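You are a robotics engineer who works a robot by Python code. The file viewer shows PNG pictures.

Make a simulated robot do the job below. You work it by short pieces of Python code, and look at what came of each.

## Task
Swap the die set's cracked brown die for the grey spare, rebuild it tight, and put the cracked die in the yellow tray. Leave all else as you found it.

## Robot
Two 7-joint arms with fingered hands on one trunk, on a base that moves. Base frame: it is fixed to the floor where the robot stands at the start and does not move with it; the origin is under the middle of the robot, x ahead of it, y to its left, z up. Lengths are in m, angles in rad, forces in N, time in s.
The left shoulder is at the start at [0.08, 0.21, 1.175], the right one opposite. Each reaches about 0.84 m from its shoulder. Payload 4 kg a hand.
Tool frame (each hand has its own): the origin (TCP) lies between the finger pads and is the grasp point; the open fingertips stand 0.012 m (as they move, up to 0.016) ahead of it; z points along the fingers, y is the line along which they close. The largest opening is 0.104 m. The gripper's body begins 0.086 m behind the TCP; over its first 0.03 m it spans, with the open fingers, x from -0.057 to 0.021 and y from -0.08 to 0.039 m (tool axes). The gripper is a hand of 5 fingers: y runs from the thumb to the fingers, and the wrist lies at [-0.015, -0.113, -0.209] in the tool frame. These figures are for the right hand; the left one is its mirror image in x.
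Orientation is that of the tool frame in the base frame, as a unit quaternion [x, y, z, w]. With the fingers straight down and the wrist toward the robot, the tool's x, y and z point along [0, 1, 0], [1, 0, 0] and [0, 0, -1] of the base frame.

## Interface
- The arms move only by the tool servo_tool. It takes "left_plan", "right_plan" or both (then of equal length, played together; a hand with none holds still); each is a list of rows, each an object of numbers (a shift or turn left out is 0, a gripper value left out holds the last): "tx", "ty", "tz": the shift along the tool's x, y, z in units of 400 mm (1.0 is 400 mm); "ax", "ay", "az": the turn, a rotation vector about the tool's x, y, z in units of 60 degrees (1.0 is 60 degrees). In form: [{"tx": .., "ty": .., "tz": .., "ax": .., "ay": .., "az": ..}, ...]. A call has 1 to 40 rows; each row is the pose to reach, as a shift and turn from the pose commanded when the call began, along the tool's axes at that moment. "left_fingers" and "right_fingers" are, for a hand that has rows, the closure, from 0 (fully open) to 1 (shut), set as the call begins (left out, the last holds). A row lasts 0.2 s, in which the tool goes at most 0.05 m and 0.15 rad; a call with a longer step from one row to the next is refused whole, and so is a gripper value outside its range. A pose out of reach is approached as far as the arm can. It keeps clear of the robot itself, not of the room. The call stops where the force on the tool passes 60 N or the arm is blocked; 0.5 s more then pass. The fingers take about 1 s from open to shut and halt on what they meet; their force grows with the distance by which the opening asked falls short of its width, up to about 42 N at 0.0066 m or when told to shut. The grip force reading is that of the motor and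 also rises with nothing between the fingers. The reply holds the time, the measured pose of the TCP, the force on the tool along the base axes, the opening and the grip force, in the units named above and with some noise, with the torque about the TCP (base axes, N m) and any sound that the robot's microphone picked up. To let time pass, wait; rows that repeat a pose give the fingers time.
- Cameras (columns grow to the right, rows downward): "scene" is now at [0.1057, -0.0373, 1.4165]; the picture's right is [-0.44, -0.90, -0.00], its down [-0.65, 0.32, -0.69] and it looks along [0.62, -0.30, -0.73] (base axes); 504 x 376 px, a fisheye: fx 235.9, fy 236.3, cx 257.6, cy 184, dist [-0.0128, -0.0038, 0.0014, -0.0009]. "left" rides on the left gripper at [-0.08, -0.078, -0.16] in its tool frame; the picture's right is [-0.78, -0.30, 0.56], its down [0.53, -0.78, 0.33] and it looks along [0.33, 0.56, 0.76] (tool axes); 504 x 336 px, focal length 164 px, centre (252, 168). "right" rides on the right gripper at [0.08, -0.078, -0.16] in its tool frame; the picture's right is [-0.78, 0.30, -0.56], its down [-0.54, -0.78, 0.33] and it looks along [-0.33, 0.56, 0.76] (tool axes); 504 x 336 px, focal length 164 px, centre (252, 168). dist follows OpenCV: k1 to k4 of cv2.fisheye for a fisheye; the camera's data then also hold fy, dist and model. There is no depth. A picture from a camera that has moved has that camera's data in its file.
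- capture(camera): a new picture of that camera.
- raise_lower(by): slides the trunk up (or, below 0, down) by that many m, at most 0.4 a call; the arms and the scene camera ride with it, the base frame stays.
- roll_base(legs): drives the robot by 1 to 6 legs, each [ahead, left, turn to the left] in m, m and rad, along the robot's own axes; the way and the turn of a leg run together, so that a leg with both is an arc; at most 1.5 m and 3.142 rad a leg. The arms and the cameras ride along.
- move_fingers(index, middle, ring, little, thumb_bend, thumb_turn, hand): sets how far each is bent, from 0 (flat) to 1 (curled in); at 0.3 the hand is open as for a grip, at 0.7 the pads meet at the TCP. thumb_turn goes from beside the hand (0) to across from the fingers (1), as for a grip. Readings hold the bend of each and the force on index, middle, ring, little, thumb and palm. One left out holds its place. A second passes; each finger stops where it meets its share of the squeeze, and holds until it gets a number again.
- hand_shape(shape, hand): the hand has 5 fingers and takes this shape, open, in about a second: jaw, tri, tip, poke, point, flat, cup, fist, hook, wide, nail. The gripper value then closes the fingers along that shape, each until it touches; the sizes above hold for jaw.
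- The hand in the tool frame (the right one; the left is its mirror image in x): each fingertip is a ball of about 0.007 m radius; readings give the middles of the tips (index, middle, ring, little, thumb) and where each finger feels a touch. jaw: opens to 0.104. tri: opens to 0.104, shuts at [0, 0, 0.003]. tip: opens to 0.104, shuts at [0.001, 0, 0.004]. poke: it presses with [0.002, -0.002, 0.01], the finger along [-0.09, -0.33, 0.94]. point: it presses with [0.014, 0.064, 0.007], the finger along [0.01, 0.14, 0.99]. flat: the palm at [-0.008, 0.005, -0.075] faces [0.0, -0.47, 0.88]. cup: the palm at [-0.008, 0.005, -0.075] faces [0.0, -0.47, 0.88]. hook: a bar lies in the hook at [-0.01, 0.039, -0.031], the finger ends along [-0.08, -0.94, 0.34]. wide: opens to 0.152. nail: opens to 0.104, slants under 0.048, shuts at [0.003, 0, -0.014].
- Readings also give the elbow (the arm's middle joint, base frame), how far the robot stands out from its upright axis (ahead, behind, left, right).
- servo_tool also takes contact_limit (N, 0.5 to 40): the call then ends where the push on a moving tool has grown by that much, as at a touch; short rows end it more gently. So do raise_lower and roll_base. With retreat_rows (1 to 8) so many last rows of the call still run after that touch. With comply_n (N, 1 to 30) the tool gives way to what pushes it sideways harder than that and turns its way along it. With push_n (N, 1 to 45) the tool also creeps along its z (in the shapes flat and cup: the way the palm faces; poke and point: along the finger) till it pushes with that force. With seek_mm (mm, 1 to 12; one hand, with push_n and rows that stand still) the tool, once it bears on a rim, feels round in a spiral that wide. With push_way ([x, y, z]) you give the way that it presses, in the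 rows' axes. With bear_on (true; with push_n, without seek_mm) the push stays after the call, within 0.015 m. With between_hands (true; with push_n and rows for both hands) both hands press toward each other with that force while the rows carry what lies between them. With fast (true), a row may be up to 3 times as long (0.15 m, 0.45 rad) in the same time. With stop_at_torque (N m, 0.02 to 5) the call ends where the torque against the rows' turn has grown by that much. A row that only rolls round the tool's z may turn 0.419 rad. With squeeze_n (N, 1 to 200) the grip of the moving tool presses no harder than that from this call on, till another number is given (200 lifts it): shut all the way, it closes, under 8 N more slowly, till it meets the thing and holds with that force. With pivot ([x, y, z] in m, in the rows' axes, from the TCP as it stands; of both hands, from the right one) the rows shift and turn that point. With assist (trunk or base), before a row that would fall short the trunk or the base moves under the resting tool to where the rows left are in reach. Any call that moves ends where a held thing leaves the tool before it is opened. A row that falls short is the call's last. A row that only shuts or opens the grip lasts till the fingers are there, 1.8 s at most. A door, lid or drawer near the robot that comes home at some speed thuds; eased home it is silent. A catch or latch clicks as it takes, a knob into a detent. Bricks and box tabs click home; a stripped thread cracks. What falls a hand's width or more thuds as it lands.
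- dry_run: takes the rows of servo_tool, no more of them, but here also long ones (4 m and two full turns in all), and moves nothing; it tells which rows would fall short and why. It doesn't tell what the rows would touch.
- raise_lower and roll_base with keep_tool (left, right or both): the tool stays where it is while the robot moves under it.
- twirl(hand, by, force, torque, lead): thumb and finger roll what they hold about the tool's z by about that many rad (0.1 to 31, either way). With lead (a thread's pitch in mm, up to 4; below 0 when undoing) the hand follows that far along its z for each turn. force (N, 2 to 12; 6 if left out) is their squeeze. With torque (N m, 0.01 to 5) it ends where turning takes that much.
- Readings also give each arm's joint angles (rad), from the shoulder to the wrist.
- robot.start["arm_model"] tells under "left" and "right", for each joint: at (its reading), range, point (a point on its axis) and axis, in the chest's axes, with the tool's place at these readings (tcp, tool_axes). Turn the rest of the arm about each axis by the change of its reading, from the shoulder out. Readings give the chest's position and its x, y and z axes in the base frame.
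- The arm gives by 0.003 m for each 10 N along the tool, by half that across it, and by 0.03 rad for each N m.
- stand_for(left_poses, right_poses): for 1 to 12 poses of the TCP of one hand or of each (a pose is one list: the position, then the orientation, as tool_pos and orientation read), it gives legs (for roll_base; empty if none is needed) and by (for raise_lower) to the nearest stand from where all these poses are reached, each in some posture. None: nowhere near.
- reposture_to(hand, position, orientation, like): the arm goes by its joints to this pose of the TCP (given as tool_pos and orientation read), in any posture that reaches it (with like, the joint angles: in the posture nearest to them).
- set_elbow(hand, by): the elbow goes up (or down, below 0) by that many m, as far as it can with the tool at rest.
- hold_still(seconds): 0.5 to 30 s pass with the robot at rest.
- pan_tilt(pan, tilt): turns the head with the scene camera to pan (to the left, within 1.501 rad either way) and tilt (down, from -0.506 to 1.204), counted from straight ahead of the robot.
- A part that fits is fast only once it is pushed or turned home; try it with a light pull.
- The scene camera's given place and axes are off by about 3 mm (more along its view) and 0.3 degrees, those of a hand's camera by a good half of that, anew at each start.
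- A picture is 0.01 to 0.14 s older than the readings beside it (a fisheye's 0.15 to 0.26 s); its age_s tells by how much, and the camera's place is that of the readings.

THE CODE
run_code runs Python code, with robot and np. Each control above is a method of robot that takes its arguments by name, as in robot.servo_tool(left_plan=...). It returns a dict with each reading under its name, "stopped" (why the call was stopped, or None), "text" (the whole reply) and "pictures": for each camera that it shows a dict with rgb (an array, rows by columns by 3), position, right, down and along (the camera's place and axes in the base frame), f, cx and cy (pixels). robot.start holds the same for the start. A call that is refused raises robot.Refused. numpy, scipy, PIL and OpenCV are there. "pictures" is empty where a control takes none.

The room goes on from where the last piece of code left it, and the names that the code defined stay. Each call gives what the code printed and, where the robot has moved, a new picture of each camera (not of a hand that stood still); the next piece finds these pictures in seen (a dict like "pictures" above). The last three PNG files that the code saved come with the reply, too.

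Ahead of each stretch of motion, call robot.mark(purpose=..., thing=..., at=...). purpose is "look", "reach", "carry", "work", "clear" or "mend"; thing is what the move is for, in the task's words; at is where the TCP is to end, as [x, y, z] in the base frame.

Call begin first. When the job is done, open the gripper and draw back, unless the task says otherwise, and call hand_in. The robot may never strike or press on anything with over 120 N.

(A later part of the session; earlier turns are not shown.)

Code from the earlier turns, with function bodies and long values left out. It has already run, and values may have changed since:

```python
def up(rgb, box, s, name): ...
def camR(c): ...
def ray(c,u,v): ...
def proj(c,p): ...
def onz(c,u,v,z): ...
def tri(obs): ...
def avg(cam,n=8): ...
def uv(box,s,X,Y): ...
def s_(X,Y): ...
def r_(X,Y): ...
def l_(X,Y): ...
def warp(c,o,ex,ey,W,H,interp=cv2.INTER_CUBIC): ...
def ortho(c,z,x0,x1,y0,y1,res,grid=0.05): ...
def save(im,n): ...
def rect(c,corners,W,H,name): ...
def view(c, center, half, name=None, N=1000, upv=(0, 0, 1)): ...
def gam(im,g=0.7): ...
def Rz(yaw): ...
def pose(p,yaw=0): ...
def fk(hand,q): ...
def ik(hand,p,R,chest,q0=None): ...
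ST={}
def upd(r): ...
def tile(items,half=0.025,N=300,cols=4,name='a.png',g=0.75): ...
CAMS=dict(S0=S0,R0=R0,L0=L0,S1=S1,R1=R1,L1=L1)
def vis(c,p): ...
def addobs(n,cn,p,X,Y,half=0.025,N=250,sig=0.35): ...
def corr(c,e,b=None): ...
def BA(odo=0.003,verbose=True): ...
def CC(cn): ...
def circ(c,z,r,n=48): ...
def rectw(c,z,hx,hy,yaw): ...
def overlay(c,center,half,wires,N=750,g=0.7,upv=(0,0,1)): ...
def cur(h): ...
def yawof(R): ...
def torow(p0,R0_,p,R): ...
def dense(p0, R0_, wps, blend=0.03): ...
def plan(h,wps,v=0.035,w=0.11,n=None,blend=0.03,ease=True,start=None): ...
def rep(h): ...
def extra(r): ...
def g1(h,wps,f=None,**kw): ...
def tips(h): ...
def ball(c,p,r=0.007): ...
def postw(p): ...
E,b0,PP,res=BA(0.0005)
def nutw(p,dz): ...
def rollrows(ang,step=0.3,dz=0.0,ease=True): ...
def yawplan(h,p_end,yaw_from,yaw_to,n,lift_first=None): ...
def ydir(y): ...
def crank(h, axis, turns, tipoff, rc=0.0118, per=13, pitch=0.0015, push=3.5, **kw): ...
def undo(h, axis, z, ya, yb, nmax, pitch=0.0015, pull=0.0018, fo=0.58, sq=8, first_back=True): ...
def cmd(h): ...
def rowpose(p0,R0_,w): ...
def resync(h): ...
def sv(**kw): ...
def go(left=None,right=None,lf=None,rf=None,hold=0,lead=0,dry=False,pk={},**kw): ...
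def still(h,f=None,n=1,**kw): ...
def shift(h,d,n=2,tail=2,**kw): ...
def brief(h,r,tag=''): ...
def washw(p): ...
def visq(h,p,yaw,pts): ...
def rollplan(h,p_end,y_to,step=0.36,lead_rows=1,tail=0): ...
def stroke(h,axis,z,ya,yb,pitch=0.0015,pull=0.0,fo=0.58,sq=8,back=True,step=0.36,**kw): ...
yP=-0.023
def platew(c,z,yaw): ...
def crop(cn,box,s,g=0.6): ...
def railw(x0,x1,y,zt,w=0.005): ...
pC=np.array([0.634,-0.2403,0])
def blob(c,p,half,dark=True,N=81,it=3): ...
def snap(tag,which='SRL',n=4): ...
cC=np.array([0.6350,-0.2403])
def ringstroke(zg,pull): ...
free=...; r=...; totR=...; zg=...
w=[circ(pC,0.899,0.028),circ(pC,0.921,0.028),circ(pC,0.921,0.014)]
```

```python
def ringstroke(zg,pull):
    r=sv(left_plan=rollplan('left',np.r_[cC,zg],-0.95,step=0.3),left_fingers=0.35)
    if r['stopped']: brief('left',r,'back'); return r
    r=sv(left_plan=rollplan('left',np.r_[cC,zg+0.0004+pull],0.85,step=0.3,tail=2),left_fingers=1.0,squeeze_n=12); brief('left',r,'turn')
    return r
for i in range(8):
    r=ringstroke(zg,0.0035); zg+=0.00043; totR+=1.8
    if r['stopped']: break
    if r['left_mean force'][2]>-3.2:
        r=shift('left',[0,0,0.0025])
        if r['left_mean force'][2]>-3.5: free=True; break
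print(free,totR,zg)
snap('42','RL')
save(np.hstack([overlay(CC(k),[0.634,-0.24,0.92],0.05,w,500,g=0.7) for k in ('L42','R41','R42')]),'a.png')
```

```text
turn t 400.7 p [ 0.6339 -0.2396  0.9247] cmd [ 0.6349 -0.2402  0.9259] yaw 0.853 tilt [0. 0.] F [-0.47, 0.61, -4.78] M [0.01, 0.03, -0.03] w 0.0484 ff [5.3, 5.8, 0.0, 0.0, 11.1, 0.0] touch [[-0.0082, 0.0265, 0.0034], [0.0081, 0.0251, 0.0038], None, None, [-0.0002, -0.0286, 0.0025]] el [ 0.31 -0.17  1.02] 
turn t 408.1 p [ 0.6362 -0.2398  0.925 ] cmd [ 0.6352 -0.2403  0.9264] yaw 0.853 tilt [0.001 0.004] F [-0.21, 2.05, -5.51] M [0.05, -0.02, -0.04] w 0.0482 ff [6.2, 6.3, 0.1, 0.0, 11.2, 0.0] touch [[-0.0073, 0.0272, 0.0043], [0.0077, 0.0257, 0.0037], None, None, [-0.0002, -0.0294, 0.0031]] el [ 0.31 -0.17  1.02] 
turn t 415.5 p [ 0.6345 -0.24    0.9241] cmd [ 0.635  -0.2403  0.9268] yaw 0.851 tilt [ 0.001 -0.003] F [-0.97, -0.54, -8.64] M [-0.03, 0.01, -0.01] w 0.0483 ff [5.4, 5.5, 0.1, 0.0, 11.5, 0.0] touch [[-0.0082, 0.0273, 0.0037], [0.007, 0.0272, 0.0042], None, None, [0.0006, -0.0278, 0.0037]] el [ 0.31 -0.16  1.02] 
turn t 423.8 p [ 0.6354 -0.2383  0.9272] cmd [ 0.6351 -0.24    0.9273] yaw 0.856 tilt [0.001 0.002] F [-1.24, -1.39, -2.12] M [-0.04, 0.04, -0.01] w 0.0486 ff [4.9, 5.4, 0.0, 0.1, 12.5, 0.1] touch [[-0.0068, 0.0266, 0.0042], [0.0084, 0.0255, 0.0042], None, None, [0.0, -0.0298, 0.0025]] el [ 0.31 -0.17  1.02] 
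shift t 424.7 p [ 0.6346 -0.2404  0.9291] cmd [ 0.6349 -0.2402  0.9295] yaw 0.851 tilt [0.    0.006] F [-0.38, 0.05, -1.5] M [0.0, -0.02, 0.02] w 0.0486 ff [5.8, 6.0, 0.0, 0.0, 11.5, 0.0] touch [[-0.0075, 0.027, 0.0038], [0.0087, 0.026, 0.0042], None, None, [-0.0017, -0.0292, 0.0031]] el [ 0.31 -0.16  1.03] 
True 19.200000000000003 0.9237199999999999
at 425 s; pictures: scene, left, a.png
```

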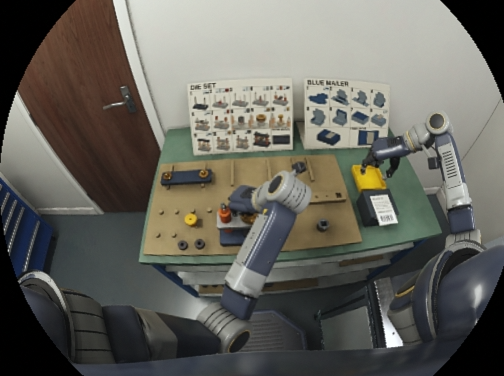

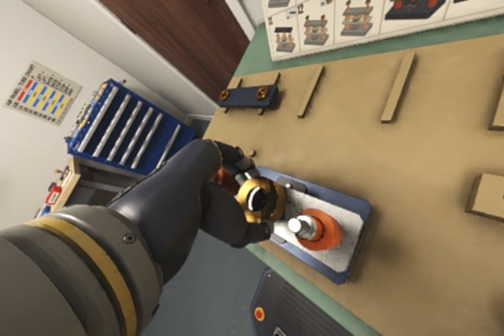

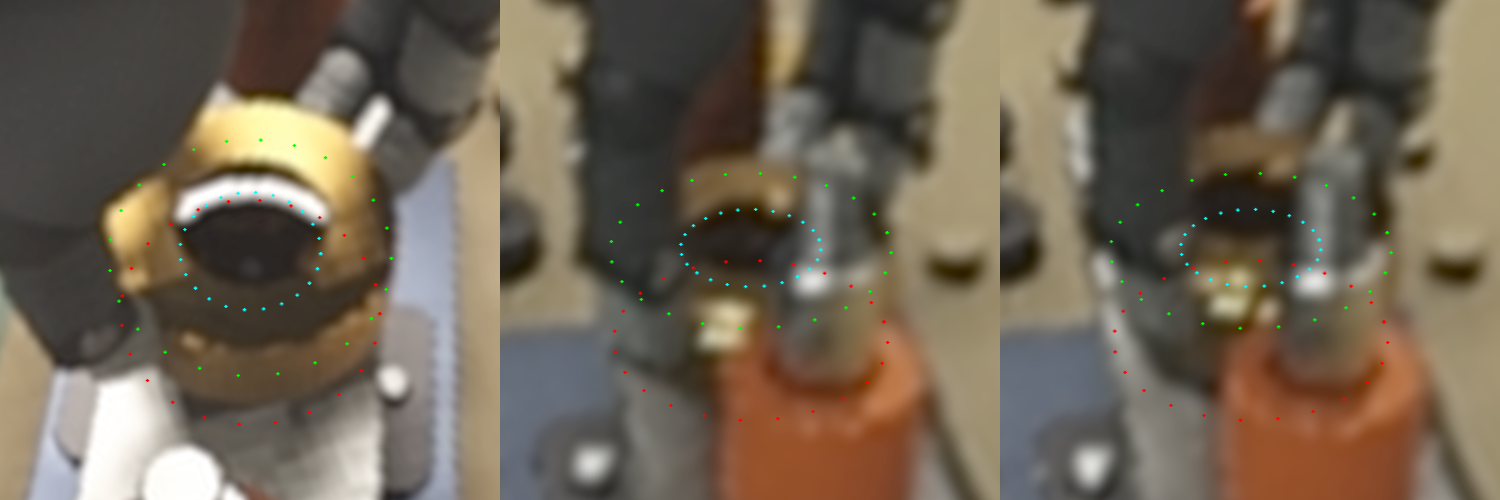

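```python
spotG=np.array([0.676,0.049])
robot.mark(purpose='carry',thing='brass ring',at=[0.676,0.049,0.833])
RING_off=cmd('left'); p,R=cmd('left')
r=g1('left',[(p+[0,0,0.02],R)],pk=dict(v=0.006),contact_limit=5)
if not r['stopped']:
    p,R=cmd('left')
    r=g1('left',[(np.r_[p[:2],1.045],0.5),(np.r_[spotG,1.04],yP),(np.r_[spotG,0.845],yP)],pk=dict(blend=[0.025,0.08]))
    r=g1('left',[(np.r_[spotG,0.826],yP)],pk=dict(v=0.0025,ease=False),contact_limit=3)
    r=still('left',n=2)
snap('43','SRL')
save(np.hstack([overlay(CC(k),[0.634,-0.24,0.91],0.045,[],700,g=0.7) for k in ('S43','R43')]),'a.png')
save(overlay(CC('L43'),np.r_[spotG,0.83],0.05,[circ(spotG,0.8145,0.028),circ(spotG,0.8355,0.028)],600,g=0.6),'b.png')
```

```text
left t 426.1 p [ 0.6337 -0.2393  0.9499] cmd [ 0.6345 -0.2399  0.9498] yaw 0.851 tilt [0.    0.006] F [-0.1, 0.6, -2.0] M [-0.01, -0.03, -0.01] w 0.0486 ff [5.9, 6.1, 0.1, 0.0, 11.4, 0.0] touch [[-0.0071, 0.0264, 0.0033], [0.0084, 0.0262, 0.0046], None, None, [-0.0004, -0.0293, 0.003]] el [ 0.32 -0.17  1.03] 
left t 430.8 p [0.6765 0.05   0.8433] cmd [0.6761 0.0493 0.8447] yaw -0.017 tilt [-0.001 -0.001] F [0.3, -0.6, -2.2] M [0.03, -0.01, 0.0] w 0.0492 ff [6.0, 6.1, 0.1, 0.0, 11.3, 0.1] touch [[-0.0064, 0.028, 0.0041], [0.0072, 0.0275, 0.0045], None, None, [0.0004, -0.0283, 0.0031]] el [ 0.29 -0.05  0.98] 
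left t 432.7 p [0.6766 0.0488 0.833 ] cmd [0.6763 0.049  0.833 ] yaw -0.017 tilt [ 0.001 -0.001] F [0.4, -0.6, -1.7] M [0.01, -0.01, 0.01] w 0.0495 ff [5.9, 6.7, 0.0, 0.0, 11.6, 0.0] touch [[-0.0075, 0.0284, 0.0046], [0.0073, 0.0271, 0.0044], None, None, [-0.0013, -0.0272, 0.0033]] el [ 0.29 -0.05  0.98] ["stopped in row 7 (left hand): the force on the tool changed by as much as was asked; the commanded pose now lies on the row's line, as far along as the tool got"]
left t 433.2 p [0.6766 0.0488 0.833 ] cmd [0.6764 0.0489 0.833 ] yaw -0.017 tilt [-0.001 -0.001] F [0.2, -0.15, -0.69] M [-0.01, -0.02, -0.01] w 0.0495 ff [5.9, 6.8, 0.1, 0.0, 11.5, 0.0] touch [[-0.0067, 0.0281, 0.0031], [0.008, 0.0272, 0.0047], None, None, [-0.0007, -0.0279, 0.0026]] el [ 0.29 -0.05  0.98]
at 433 s; pictures: scene, left, a.png, b.png
```

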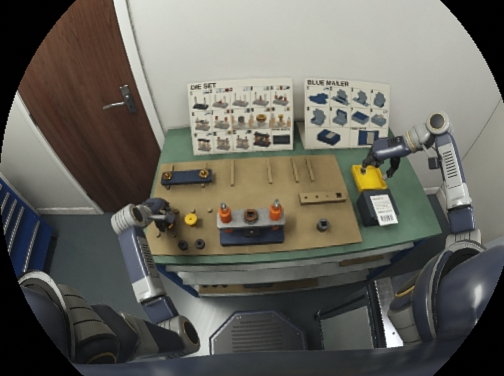

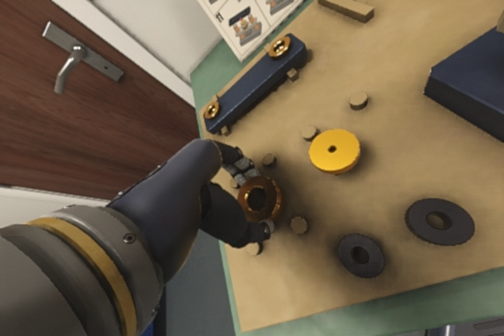

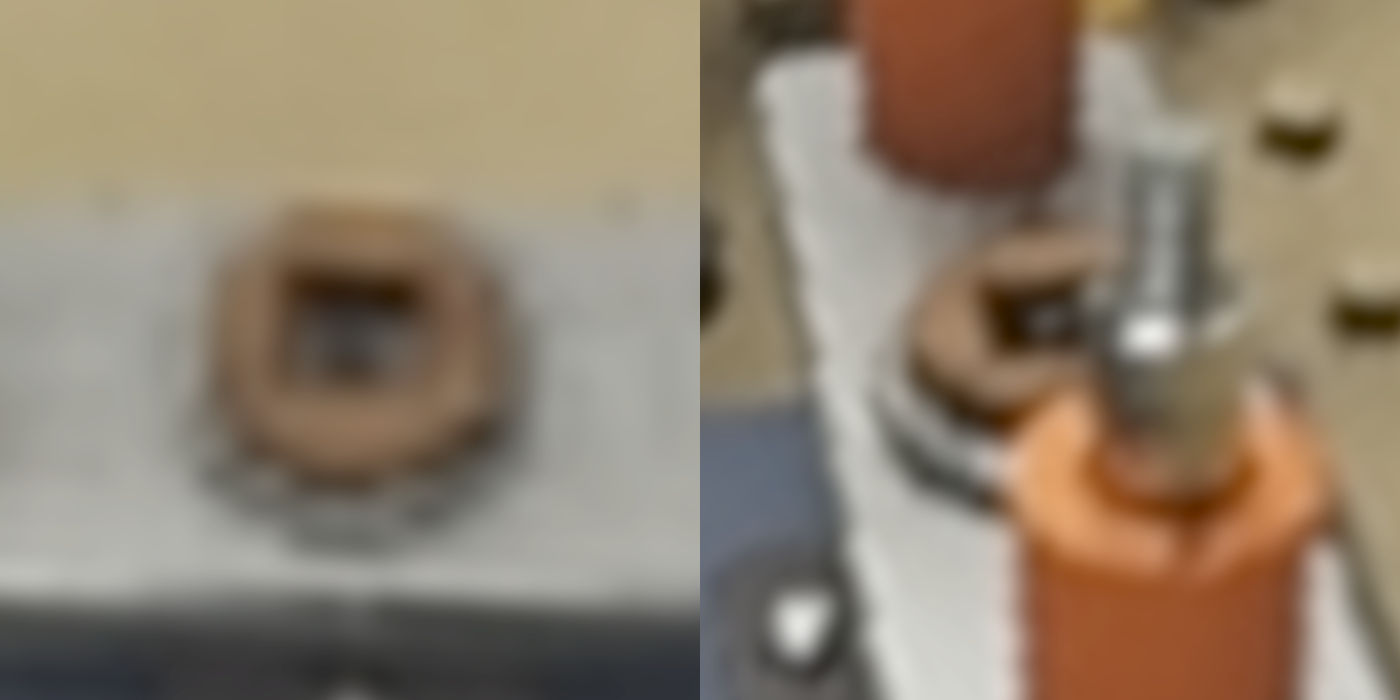

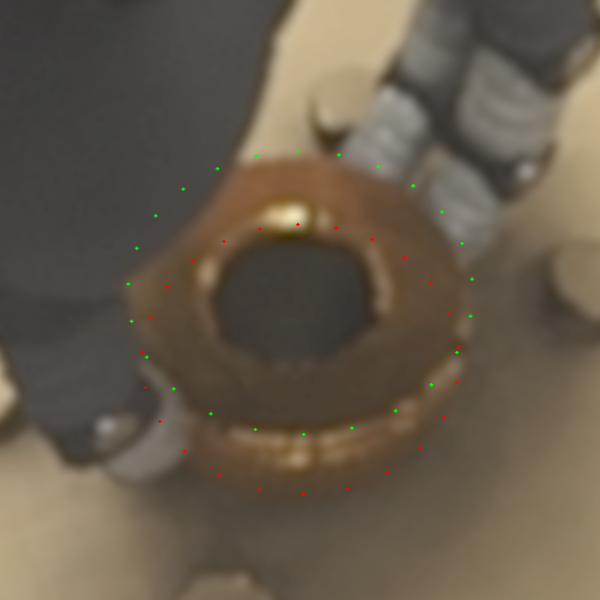

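```python
pC=np.array([0.634,-0.2403,0])
w=[circ(pC,0.915,0.018),circ(pC,0.907,0.018),circ(pC,0.907,0.022),circ(pC,0.899,0.022),rectw(pC,0.915,0.0095,0.0095,yP),rectw(pC,0.899,0.032,0.1,yP)]
save(np.hstack([overlay(CC(k),[0.634,-0.24,0.91],0.04,w,750,g=0.8) for k in ('S43','R43')]),'a.png')
sp=PP['spare']
w=[circ(sp,0.838,0.018),circ(sp,0.8145,0.018),rectw(sp,0.838,0.0095,0.0095,yP)]
save(np.hstack([overlay(CC(k),[sp[0],sp[1],0.828],0.03,w,500,g=0.8) for k in ('L37','L38','R43')]),'b.png')
```

```text
at 433 s; pictures: a.png, b.png
```

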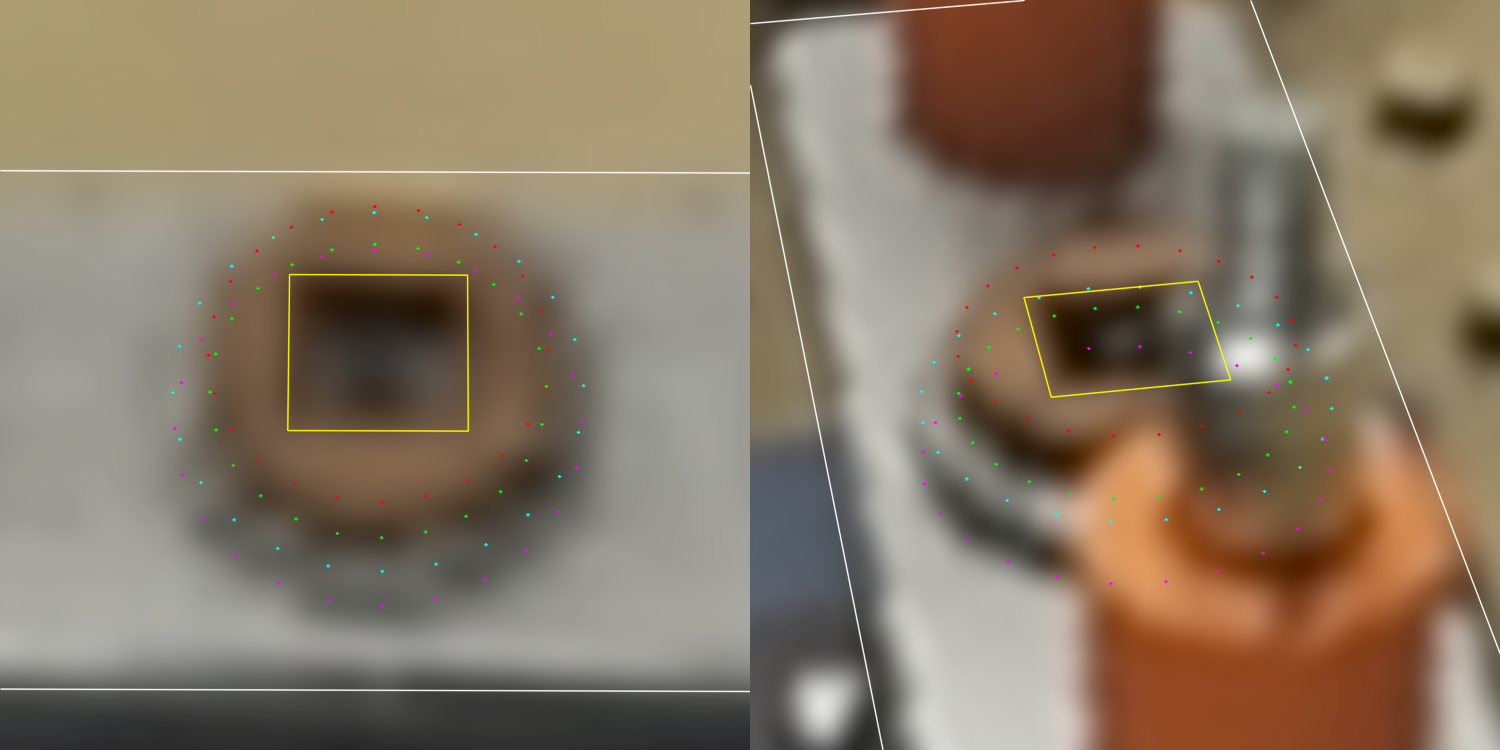

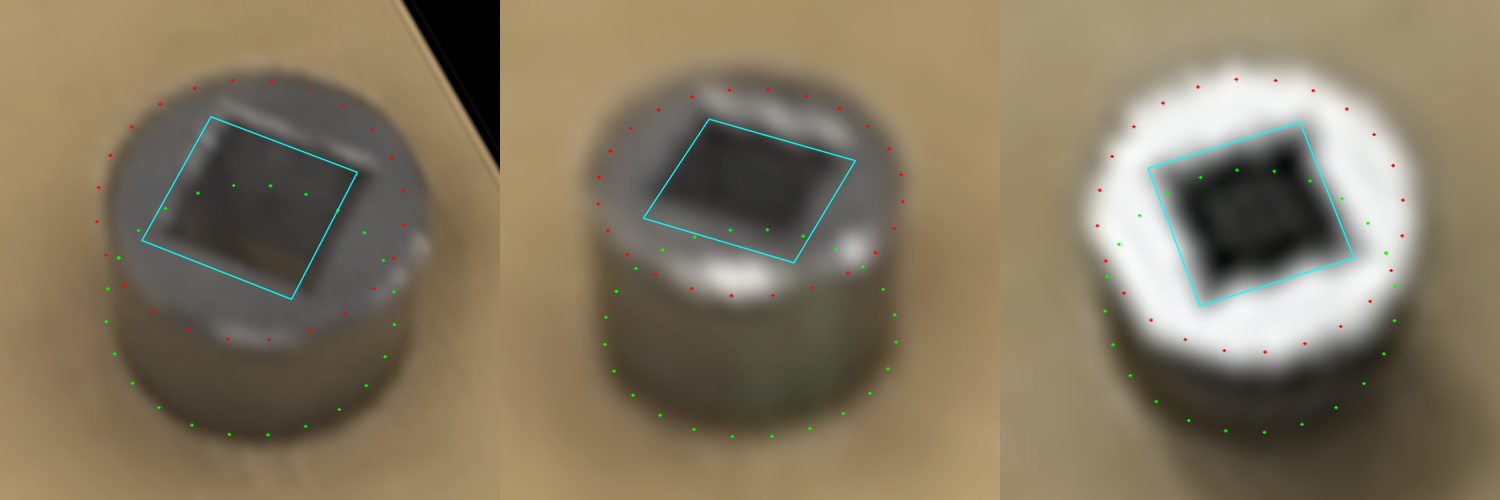

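```python
r=shift('left',[0,0,-0.0006],n=1,tail=0)
RING_park=cmd('left')
robot.mark(purpose='clear',thing='brass ring',at=[0.67,0.03,0.99])
r=still('left',f=0.3)
snap('44','L')
r=upd(robot.hand_shape(shape='nail',hand='right')); print(ST['right_fingertips'])
robot.mark(purpose='reach',thing='cracked brown die',at=[0.634,-0.2403,0.905])
cD=np.array([0.6342,-0.2403]); yD=0.25
p,_=cmd('left')
r=go(left=[(p+[0,0,0.12],yP),([0.675,0.02,1.0],-1.05)],right=[([0.64,-0.40,1.05],0.7),(np.r_[cD,1.04],yD),(np.r_[cD,0.95],yD)],rf=0.555,pk=dict(blend=0.04))
print(ST['right_fingertips'])
snap('45','SRL'); T=tips('right')
w=[circ(pC,0.915,0.019),circ(pC,0.907,0.019),circ(pC,0.907,0.023),circ(pC,0.899,0.023),rectw(pC,0.915,0.0095,0.0095,yP)]
save(np.hstack([overlay(CC(k),[0.634,-0.24,0.925],0.05,w+[ball(CC(k),T[0]),ball(CC(k),T[4])],750,g=0.7) for k in ('R45','L45')]),'a.png')
```

```text
shift t 433.9 p [0.6761 0.049  0.8329] cmd [0.6763 0.0489 0.8326] yaw -0.017 tilt [ 0.001 -0.001] F [1.2, 0.5, -0.6] M [0.03, -0.04, 0.01] w 0.0495 ff [6.0, 7.0, 0.1, 0.0, 11.3, 0.0] touch [[-0.0071, 0.0278, 0.0038], [0.0084, 0.0269, 0.0041], None, None, [-0.0006, -0.0278, 0.0035]] el [ 0.29 -0.05  0.98] 
left t 435.4 p [0.6751 0.0496 0.8319] cmd [0.6759 0.0491 0.8324] yaw -0.017 tilt [-0.001 -0.001] F [0.38, -0.07, 0.16] M [-0.03, -0.01, 0.01] w 0.0728 ff [0.0, 0.0, 0.0, 0.0, 0.0, 0.1] touch None el [ 0.29 -0.05  0.98] 
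[[-0.0001, 0.0581, 0.0024], [-0.009, -0.0034, -0.0468], [-0.025, -0.0074, -0.0553], [-0.036, -0.0078, -0.0626], [-0.0006, -0.0583, 0.001]]
left t 440.9 p [0.6756 0.0192 0.9988] cmd [0.6752 0.0198 0.9996] yaw -1.053 tilt [-0.005  0.003] F [-1.2, -0.8, -0.3] M [0.03, 0.02, 0.05] w 0.0728 ff [0.0, 0.1, 0.0, 0.0, 0.0, 0.0] touch None el [0.42 0.02 1.02] 
right t 440.9 p [ 0.6355 -0.2408  0.9521] cmd [ 0.6347 -0.2405  0.9508] yaw 0.249 tilt [ 0.002 -0.004] F [-0.4, 0.3, -0.5] M [-0.03, 0.01, 0.01] w 0.0456 ff [0.0, 0.1, 0.0, 0.0, 0.0, 0.0] touch None el [ 0.45 -0.56  1.07] 
[[0.0013, 0.031, -0.0123], [-0.009, -0.0034, -0.0468], [-0.025, -0.0074, -0.0553], [-0.036, -0.0078, -0.0626], [0.0012, -0.0313, -0.0145]]
at 441 s; pictures: scene, right, left, a.png
```

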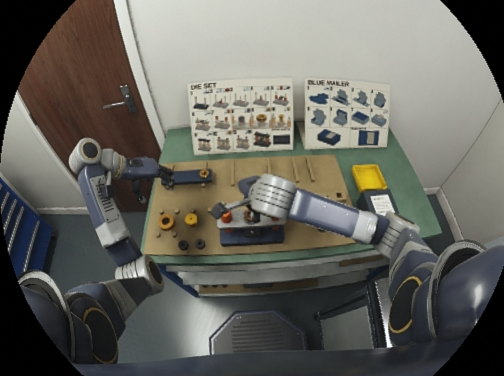

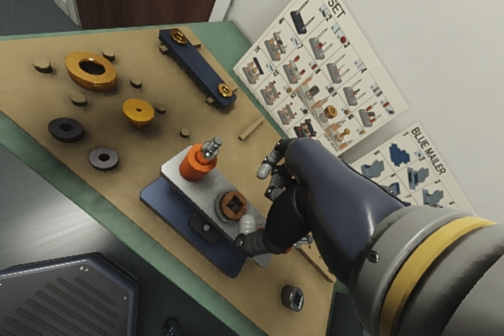

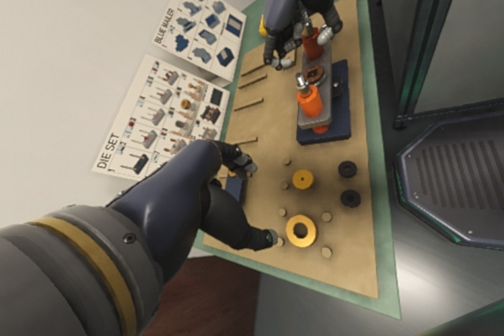

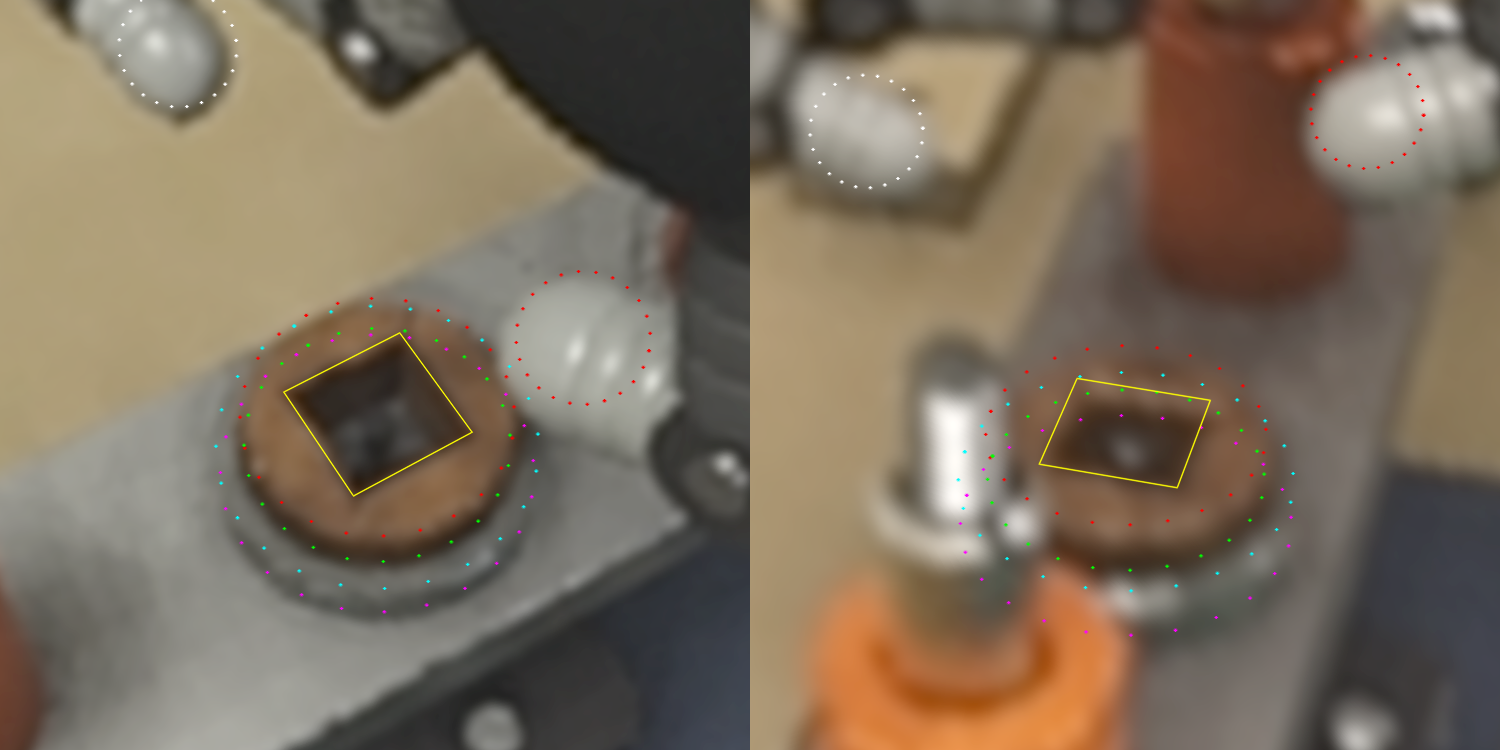

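```python
cD=np.array([0.6338,-0.2411])
r=g1('right',[(np.r_[cD,0.9075],yD)],f=0.588,contact_limit=3)
print(ST['right_fingertips'])
snap('46','RL'); T=tips('right')
w=[circ(pC,0.9135,0.019),circ(pC,0.9055,0.023)]
save(np.hstack([overlay(CC(k),[0.634,-0.24,0.915],0.045,w+[ball(CC(k),T[0]),ball(CC(k),T[4])],750,g=0.7) for k in ('R46','L46')]),'a.png')
```

```text
right t 443.0 p [ 0.6339 -0.2382  0.9054] cmd [ 0.6338 -0.2401  0.9068] yaw 0.249 tilt [ 0.002 -0.004] F [-0.7, 1.1, -0.6] M [0.02, -0.02, 0.02] w 0.0423 ff [0.1, 0.0, 0.1, 0.0, 0.1, 0.0] touch None el [ 0.43 -0.56  1.06] 
[[0.0017, 0.0277, -0.0127], [-0.0089, -0.0037, -0.0467], [-0.025, -0.0074, -0.0553], [-0.0355, -0.0078, -0.0612], [0.0008, -0.0291, -0.0144]]
at 443 s; pictures: scene, right, a.png
```

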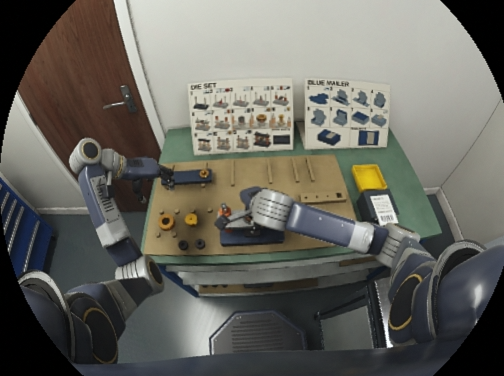

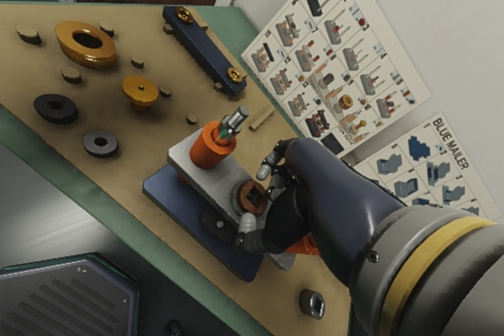

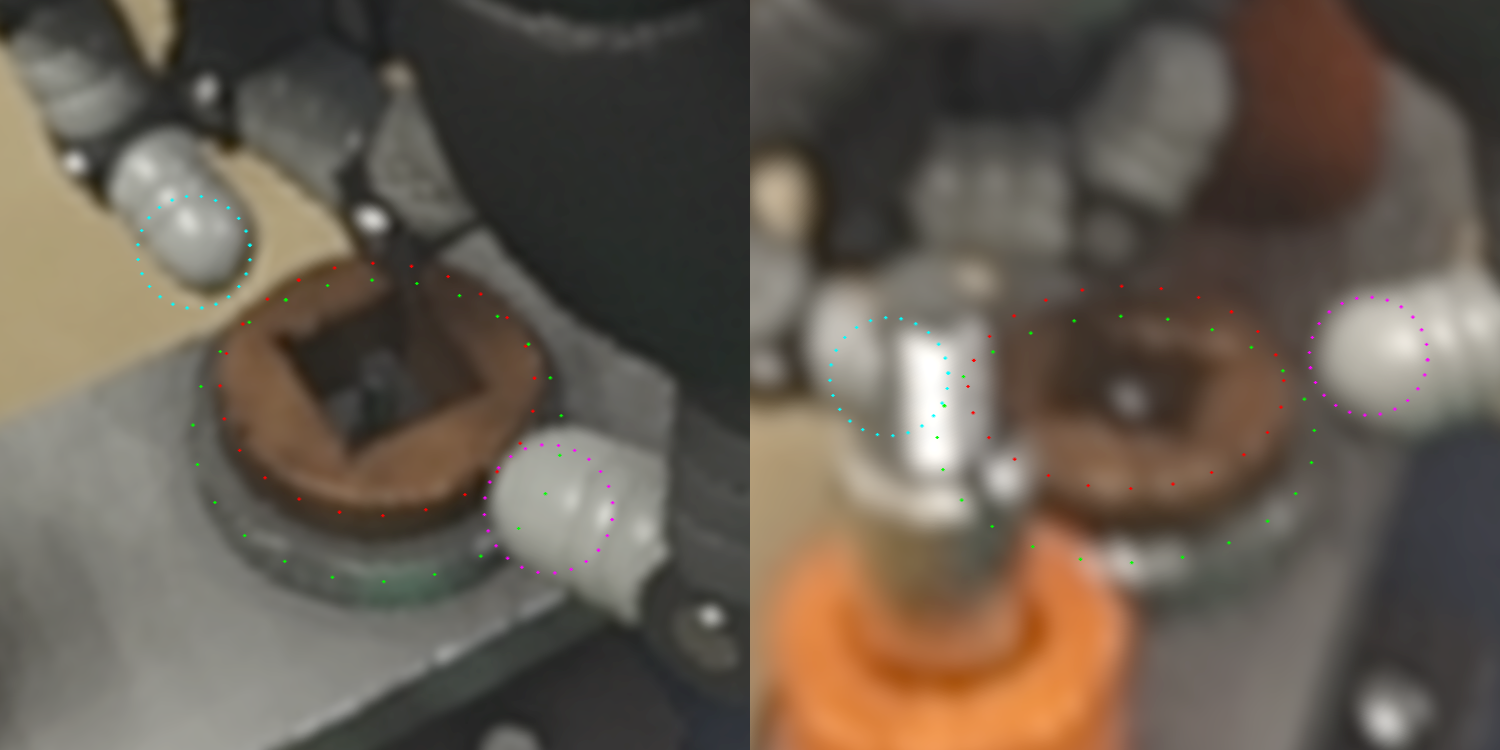

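```python
p,R=cmd('right')
r=g1('right',[([p[0],p[1]-0.0004,0.8975],R)],contact_limit=2.5,pk=dict(v=0.002,ease=False))
r=still('right',n=2); print(ST['right_fingertips'])
snap('47','RL'); T=tips('right')
save(np.hstack([overlay(CC(k),[0.634,-0.24,0.915],0.045,w+[ball(CC(k),T[0]),ball(CC(k),T[4])],750,g=0.7) for k in ('R47','L47')]),'a.png')
```

```text
right t 444.4 p [ 0.6349 -0.2397  0.8987] cmd [ 0.6341 -0.2403  0.8977] yaw 0.249 tilt [ 0.003 -0.002] F [0.8, 1.2, 1.4] M [0.02, -0.05, -0.01] w 0.0427 ff [1.4, 0.0, 0.0, 0.0, 0.0, 0.1] touch [[0.0008, 0.0244, -0.0088], None, None, None, None] el [ 0.43 -0.56  1.05] 
right t 445.1 p [ 0.6318 -0.2403  0.8973] cmd [ 0.6334 -0.2403  0.8976] yaw 0.249 tilt [ 0.002 -0.004] F [0.24, -0.11, 0.46] M [0.05, -0.03, 0.03] w 0.0436 ff [0.5, 0.0, 0.0, 0.1, 0.0, 0.1] touch [[0.0012, 0.0245, -0.0095], None, None, None, None] el [ 0.43 -0.56  1.06] 
[[0.0009, 0.029, -0.014], [-0.0089, -0.0037, -0.0467], [-0.025, -0.0074, -0.0553], [-0.0355, -0.0078, -0.0612], [0.0008, -0.0291, -0.0144]]
at 445 s; pictures: scene, right, a.png
```

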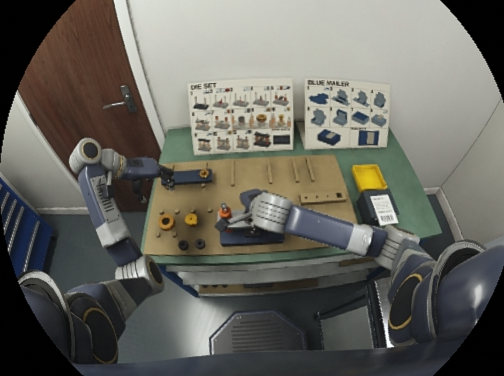

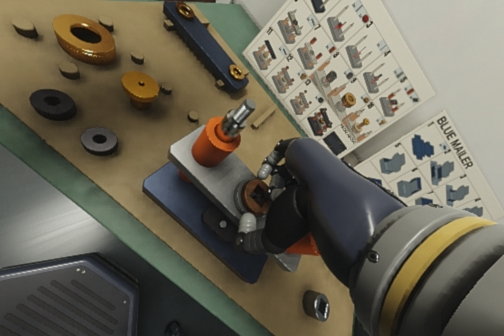

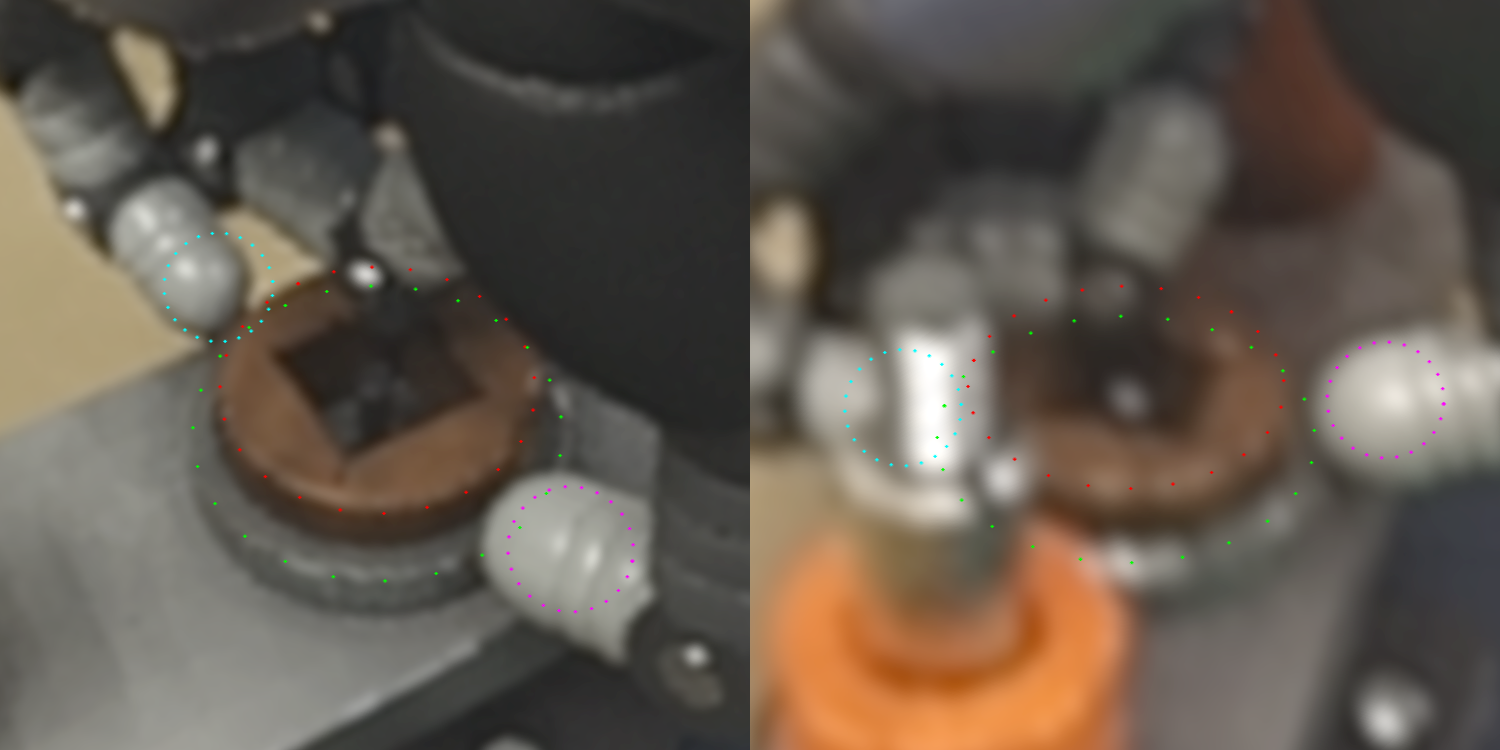

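```python
r=still('right',f=1.0,n=4,squeeze_n=6,push_n=2); print(ST['right_fingertips'])
snap('48','RL')
robot.mark(purpose='carry',thing='cracked brown die',at=[0.72,-0.62,0.98])
r=shift('right',[0,0,0.008],n=4,tail=2,contact_limit=6); print(ST['right_fingertips'])
snap('49','RL'); T=tips('right')
save(np.vstack([np.hstack([overlay(CC(k+t),[0.634,-0.24,0.915],0.045,w,550,g=0.7) for k in 'RL']) for t in ('48','49')]),'a.png')
```

```text
right t 446.9 p [ 0.632  -0.2404  0.8974] cmd [ 0.633  -0.2404  0.8967] yaw 0.251 tilt [ 0.003 -0.002] F [0.05, 0.88, 2.19] M [-0.01, -0.02, 0.04] w 0.0423 ff [5.9, 0.1, 0.0, 0.0, 5.1, 0.0] touch [[-0.0019, 0.0241, -0.0083], None, None, None, [0.0, -0.0232, -0.0082]] el [ 0.42 -0.56  1.05] 
[[0.0015, 0.0275, -0.0142], [-0.0089, -0.0027, -0.0578], [-0.025, -0.006, -0.0634], [-0.0369, -0.0058, -0.0686], [0.0013, -0.0276, -0.015]]
shift t 448.6 p [ 0.6346 -0.2413  0.9057] cmd [ 0.6335 -0.2406  0.905 ] yaw 0.247 tilt [-0.001 -0.002] F [0.18, 0.2, 1.51] M [0.0, 0.02, -0.01] w 0.0335 ff [4.9, 0.1, 0.0, 0.0, 5.1, 0.0] touch [[-0.0006, 0.0194, -0.0089], None, None, None, [-0.0015, -0.0179, -0.0079]] el [ 0.43 -0.56  1.06] 
[[0.002, 0.024, -0.0136], [-0.0094, -0.0021, -0.0579], [-0.0256, -0.0052, -0.0653], [-0.0371, -0.0062, -0.0707], [0.002, -0.0244, -0.0152]]
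at 449 s; pictures: scene, right, a.png
```

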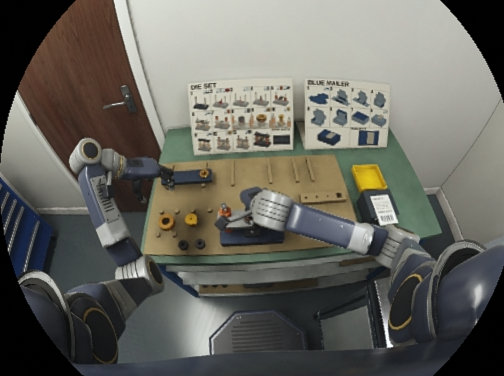

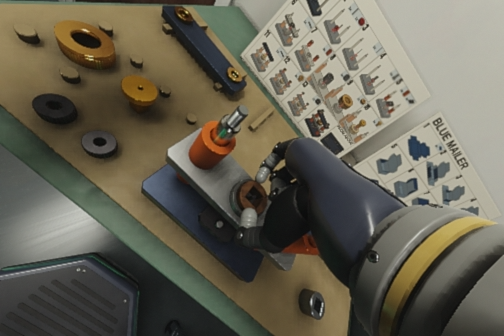

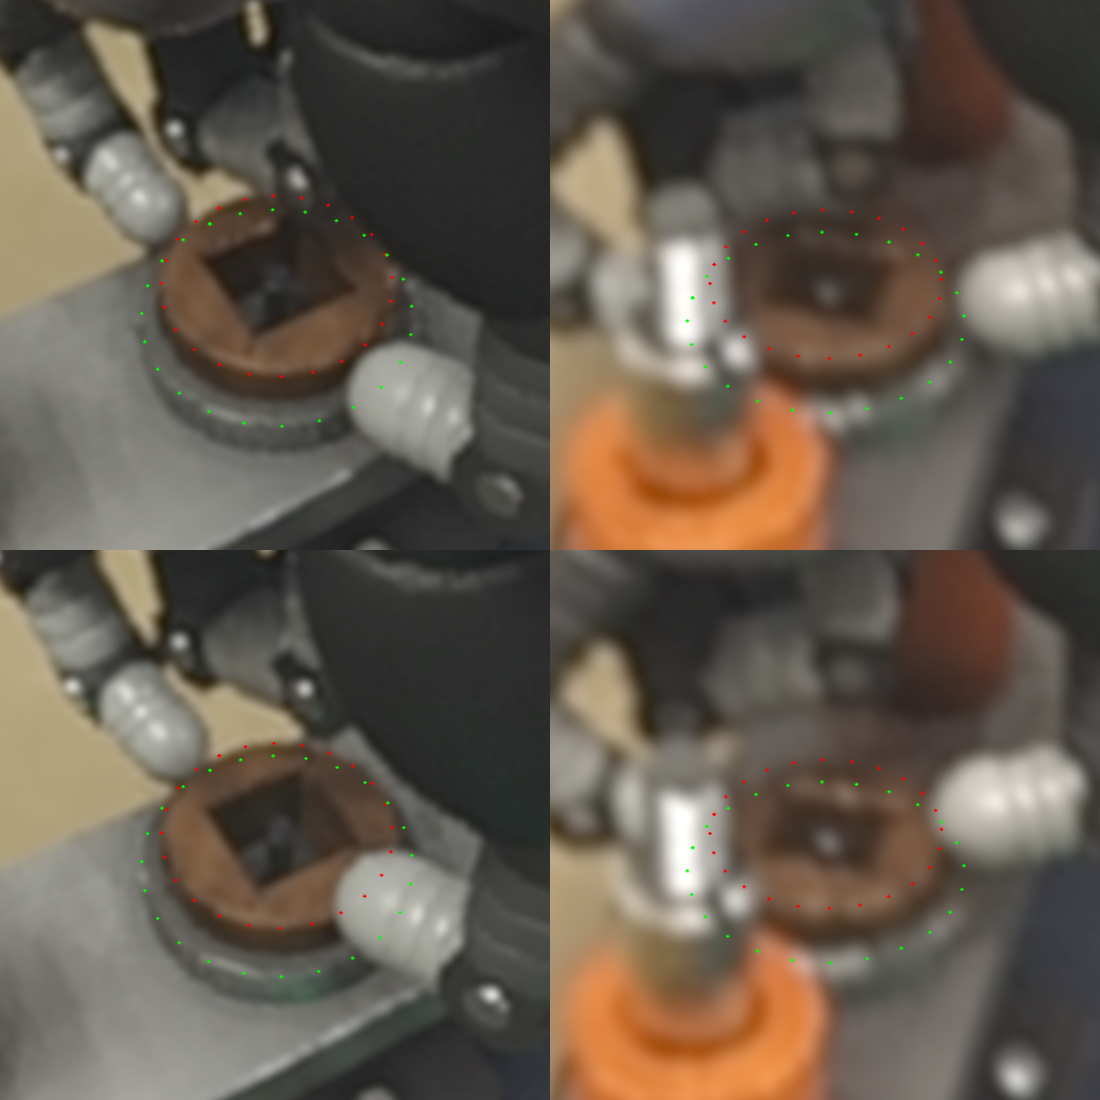

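```python
robot.mark(purpose='mend',thing='cracked brown die: grip it anew',at=[0.6338,-0.2405,0.8985])
p,R=cmd('right')
r=still('right',f=0.618); print(ST['right_fingertips'])
r=g1('right',[([p[0]+0.0005,p[1],0.900],R)],contact_limit=3,pk=dict(v=0.002,ease=False))
r=still('right',n=4,push_n=3); print(ST['right_fingertips'])
```

```text
right t 449.7 p [ 0.634  -0.2398  0.9049] cmd [ 0.6336 -0.2404  0.905 ] yaw 0.251 tilt [ 0.    -0.003] F [0.15, -0.03, 1.18] M [0.0, -0.02, -0.01] w 0.0388 ff [0.0, 0.0, 0.0, 0.0, 0.1, 0.0] touch None el [ 0.43 -0.56  1.06] 
[[0.0027, 0.0271, -0.0139], [-0.0088, -0.005, -0.0521], [-0.0256, -0.0074, -0.0597], [-0.0375, -0.0066, -0.066], [0.0017, -0.0271, -0.015]]
right t 450.8 p [ 0.6333 -0.2404  0.9014] cmd [ 0.6338 -0.2406  0.9002] yaw 0.251 tilt [ 0.002 -0.004] F [-1.0, 0.6, 1.9] M [-0.01, -0.06, 0.03] w 0.0406 ff [1.8, 0.1, 0.0, 0.1, 0.1, 0.1] touch [[0.0055, 0.0232, -0.0069], None, None, None, None] el [ 0.43 -0.56  1.06] 
right t 452.0 p [ 0.6334 -0.2404  0.9014] cmd [ 0.6338 -0.2406  0.9004] yaw 0.251 tilt [ 0.009 -0.002] F [0.47, 0.82, 3.22] M [0.03, -0.08, 0.05] w 0.0403 ff [3.8, 0.0, 0.0, 0.0, 0.0, 0.0] touch [[0.0038, 0.0235, -0.0069], None, None, None, None] el [ 0.43 -0.56  1.06] 
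[[0.001, 0.0271, -0.0141], [-0.0092, -0.0035, -0.0484], [-0.0253, -0.007, -0.0548], [-0.0357, -0.0072, -0.0625], [0.0012, -0.0286, -0.0152]]
at 452 s; pictures: scene, right
```

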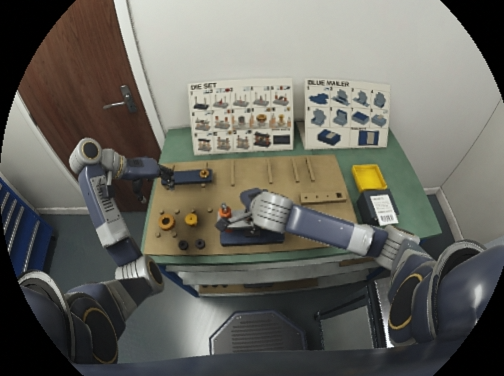

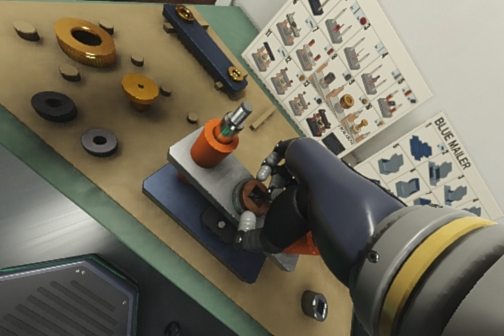

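```python
r=still('right',f=1.0,n=6,squeeze_n=6,push_n=2); print(ST['right_fingertips'])
snap('50','RL'); T=tips('right')
save(np.hstack([overlay(CC(k),[0.634,-0.24,0.915],0.045,w,750,g=0.7) for k in ('R50','L50')]),'a.png')
```

```text
right t 454.0 p [ 0.6348 -0.24    0.9023] cmd [ 0.6338 -0.2405  0.9018] yaw 0.249 tilt [ 0.002 -0.004] F [2.6, 0.64, 1.55] M [0.01, -0.02, -0.02] w 0.0334 ff [8.2, 0.0, 0.0, 0.0, 4.3, 0.1] touch [[0.0017, 0.0194, -0.0109], None, None, None, [0.0013, -0.0187, -0.0141]] el [ 0.43 -0.56  1.06] 
[[0.0017, 0.0242, -0.0137], [-0.0087, -0.0018, -0.0582], [-0.025, -0.0066, -0.0642], [-0.0376, -0.0068, -0.0715], [0.002, -0.0252, -0.0147]]
at 454 s; pictures: scene, right, a.png
```

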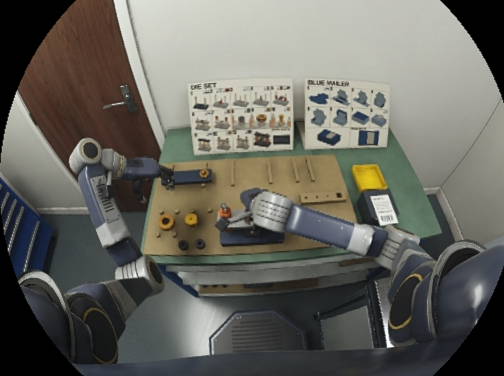

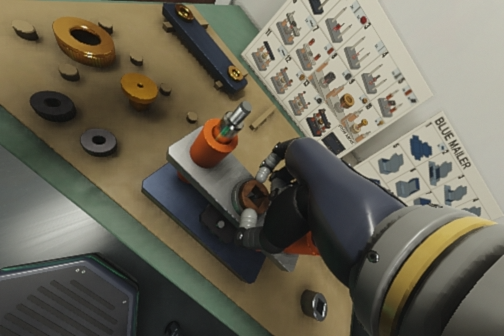

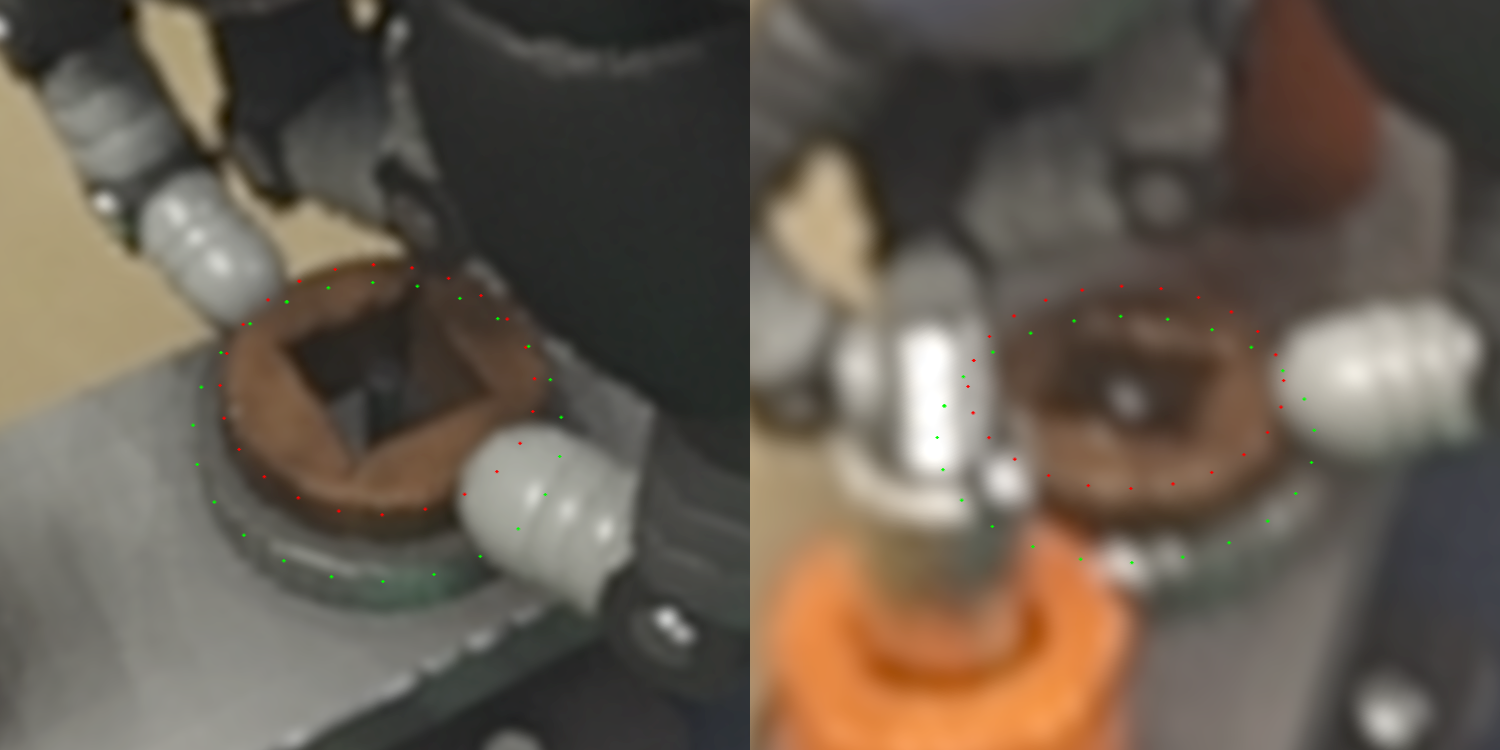

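```python
robot.mark(purpose='carry',thing='cracked brown die',at=[0.72,-0.62,0.98])
r=shift('right',[0.0006,0.0001,0.0],n=1,tail=0)
r=shift('right',[0,0,0.009],n=5,tail=2,contact_limit=7); print(ST['right_fingertips'])
snap('51','RL')
save(np.hstack([overlay(CC(k),[0.634,-0.24,0.915],0.045,w,750,g=0.7) for k in ('R51','L51')]),'a.png')
```

```text
shift t 454.3 p [ 0.6349 -0.2399  0.9022] cmd [ 0.6346 -0.2402  0.9018] yaw 0.249 tilt [ 0.002 -0.004] F [0.8, -0.8, 1.7] M [0.04, -0.02, -0.01] w 0.0334 ff [8.1, 0.1, 0.0, 0.0, 5.8, 0.0] touch [[0.0016, 0.0182, -0.0113], None, None, None, [0.001, -0.0185, -0.0133]] el [ 0.43 -0.56  1.05] 
shift t 456.5 p [ 0.6353 -0.2391  0.9116] cmd [ 0.6349 -0.2397  0.9112] yaw 0.249 tilt [0.002 0.006] F [0.04, 0.01, -1.4] M [-0.02, -0.03, -0.04] w 0.0195 ff [0.0, 0.0, 0.1, 0.1, 0.1, 0.0] touch None el [ 0.43 -0.56  1.05] ['stopped in row 7 (right hand): the held thing left the tool; the commanded pose is now the measured one']
[[0.004, 0.0146, -0.015], [-0.0087, -0.0018, -0.0582], [-0.0252, -0.0043, -0.0663], [-0.0372, -0.005, -0.0711], [0.0024, -0.0172, -0.0172]]
at 457 s; pictures: scene, right, a.png
```

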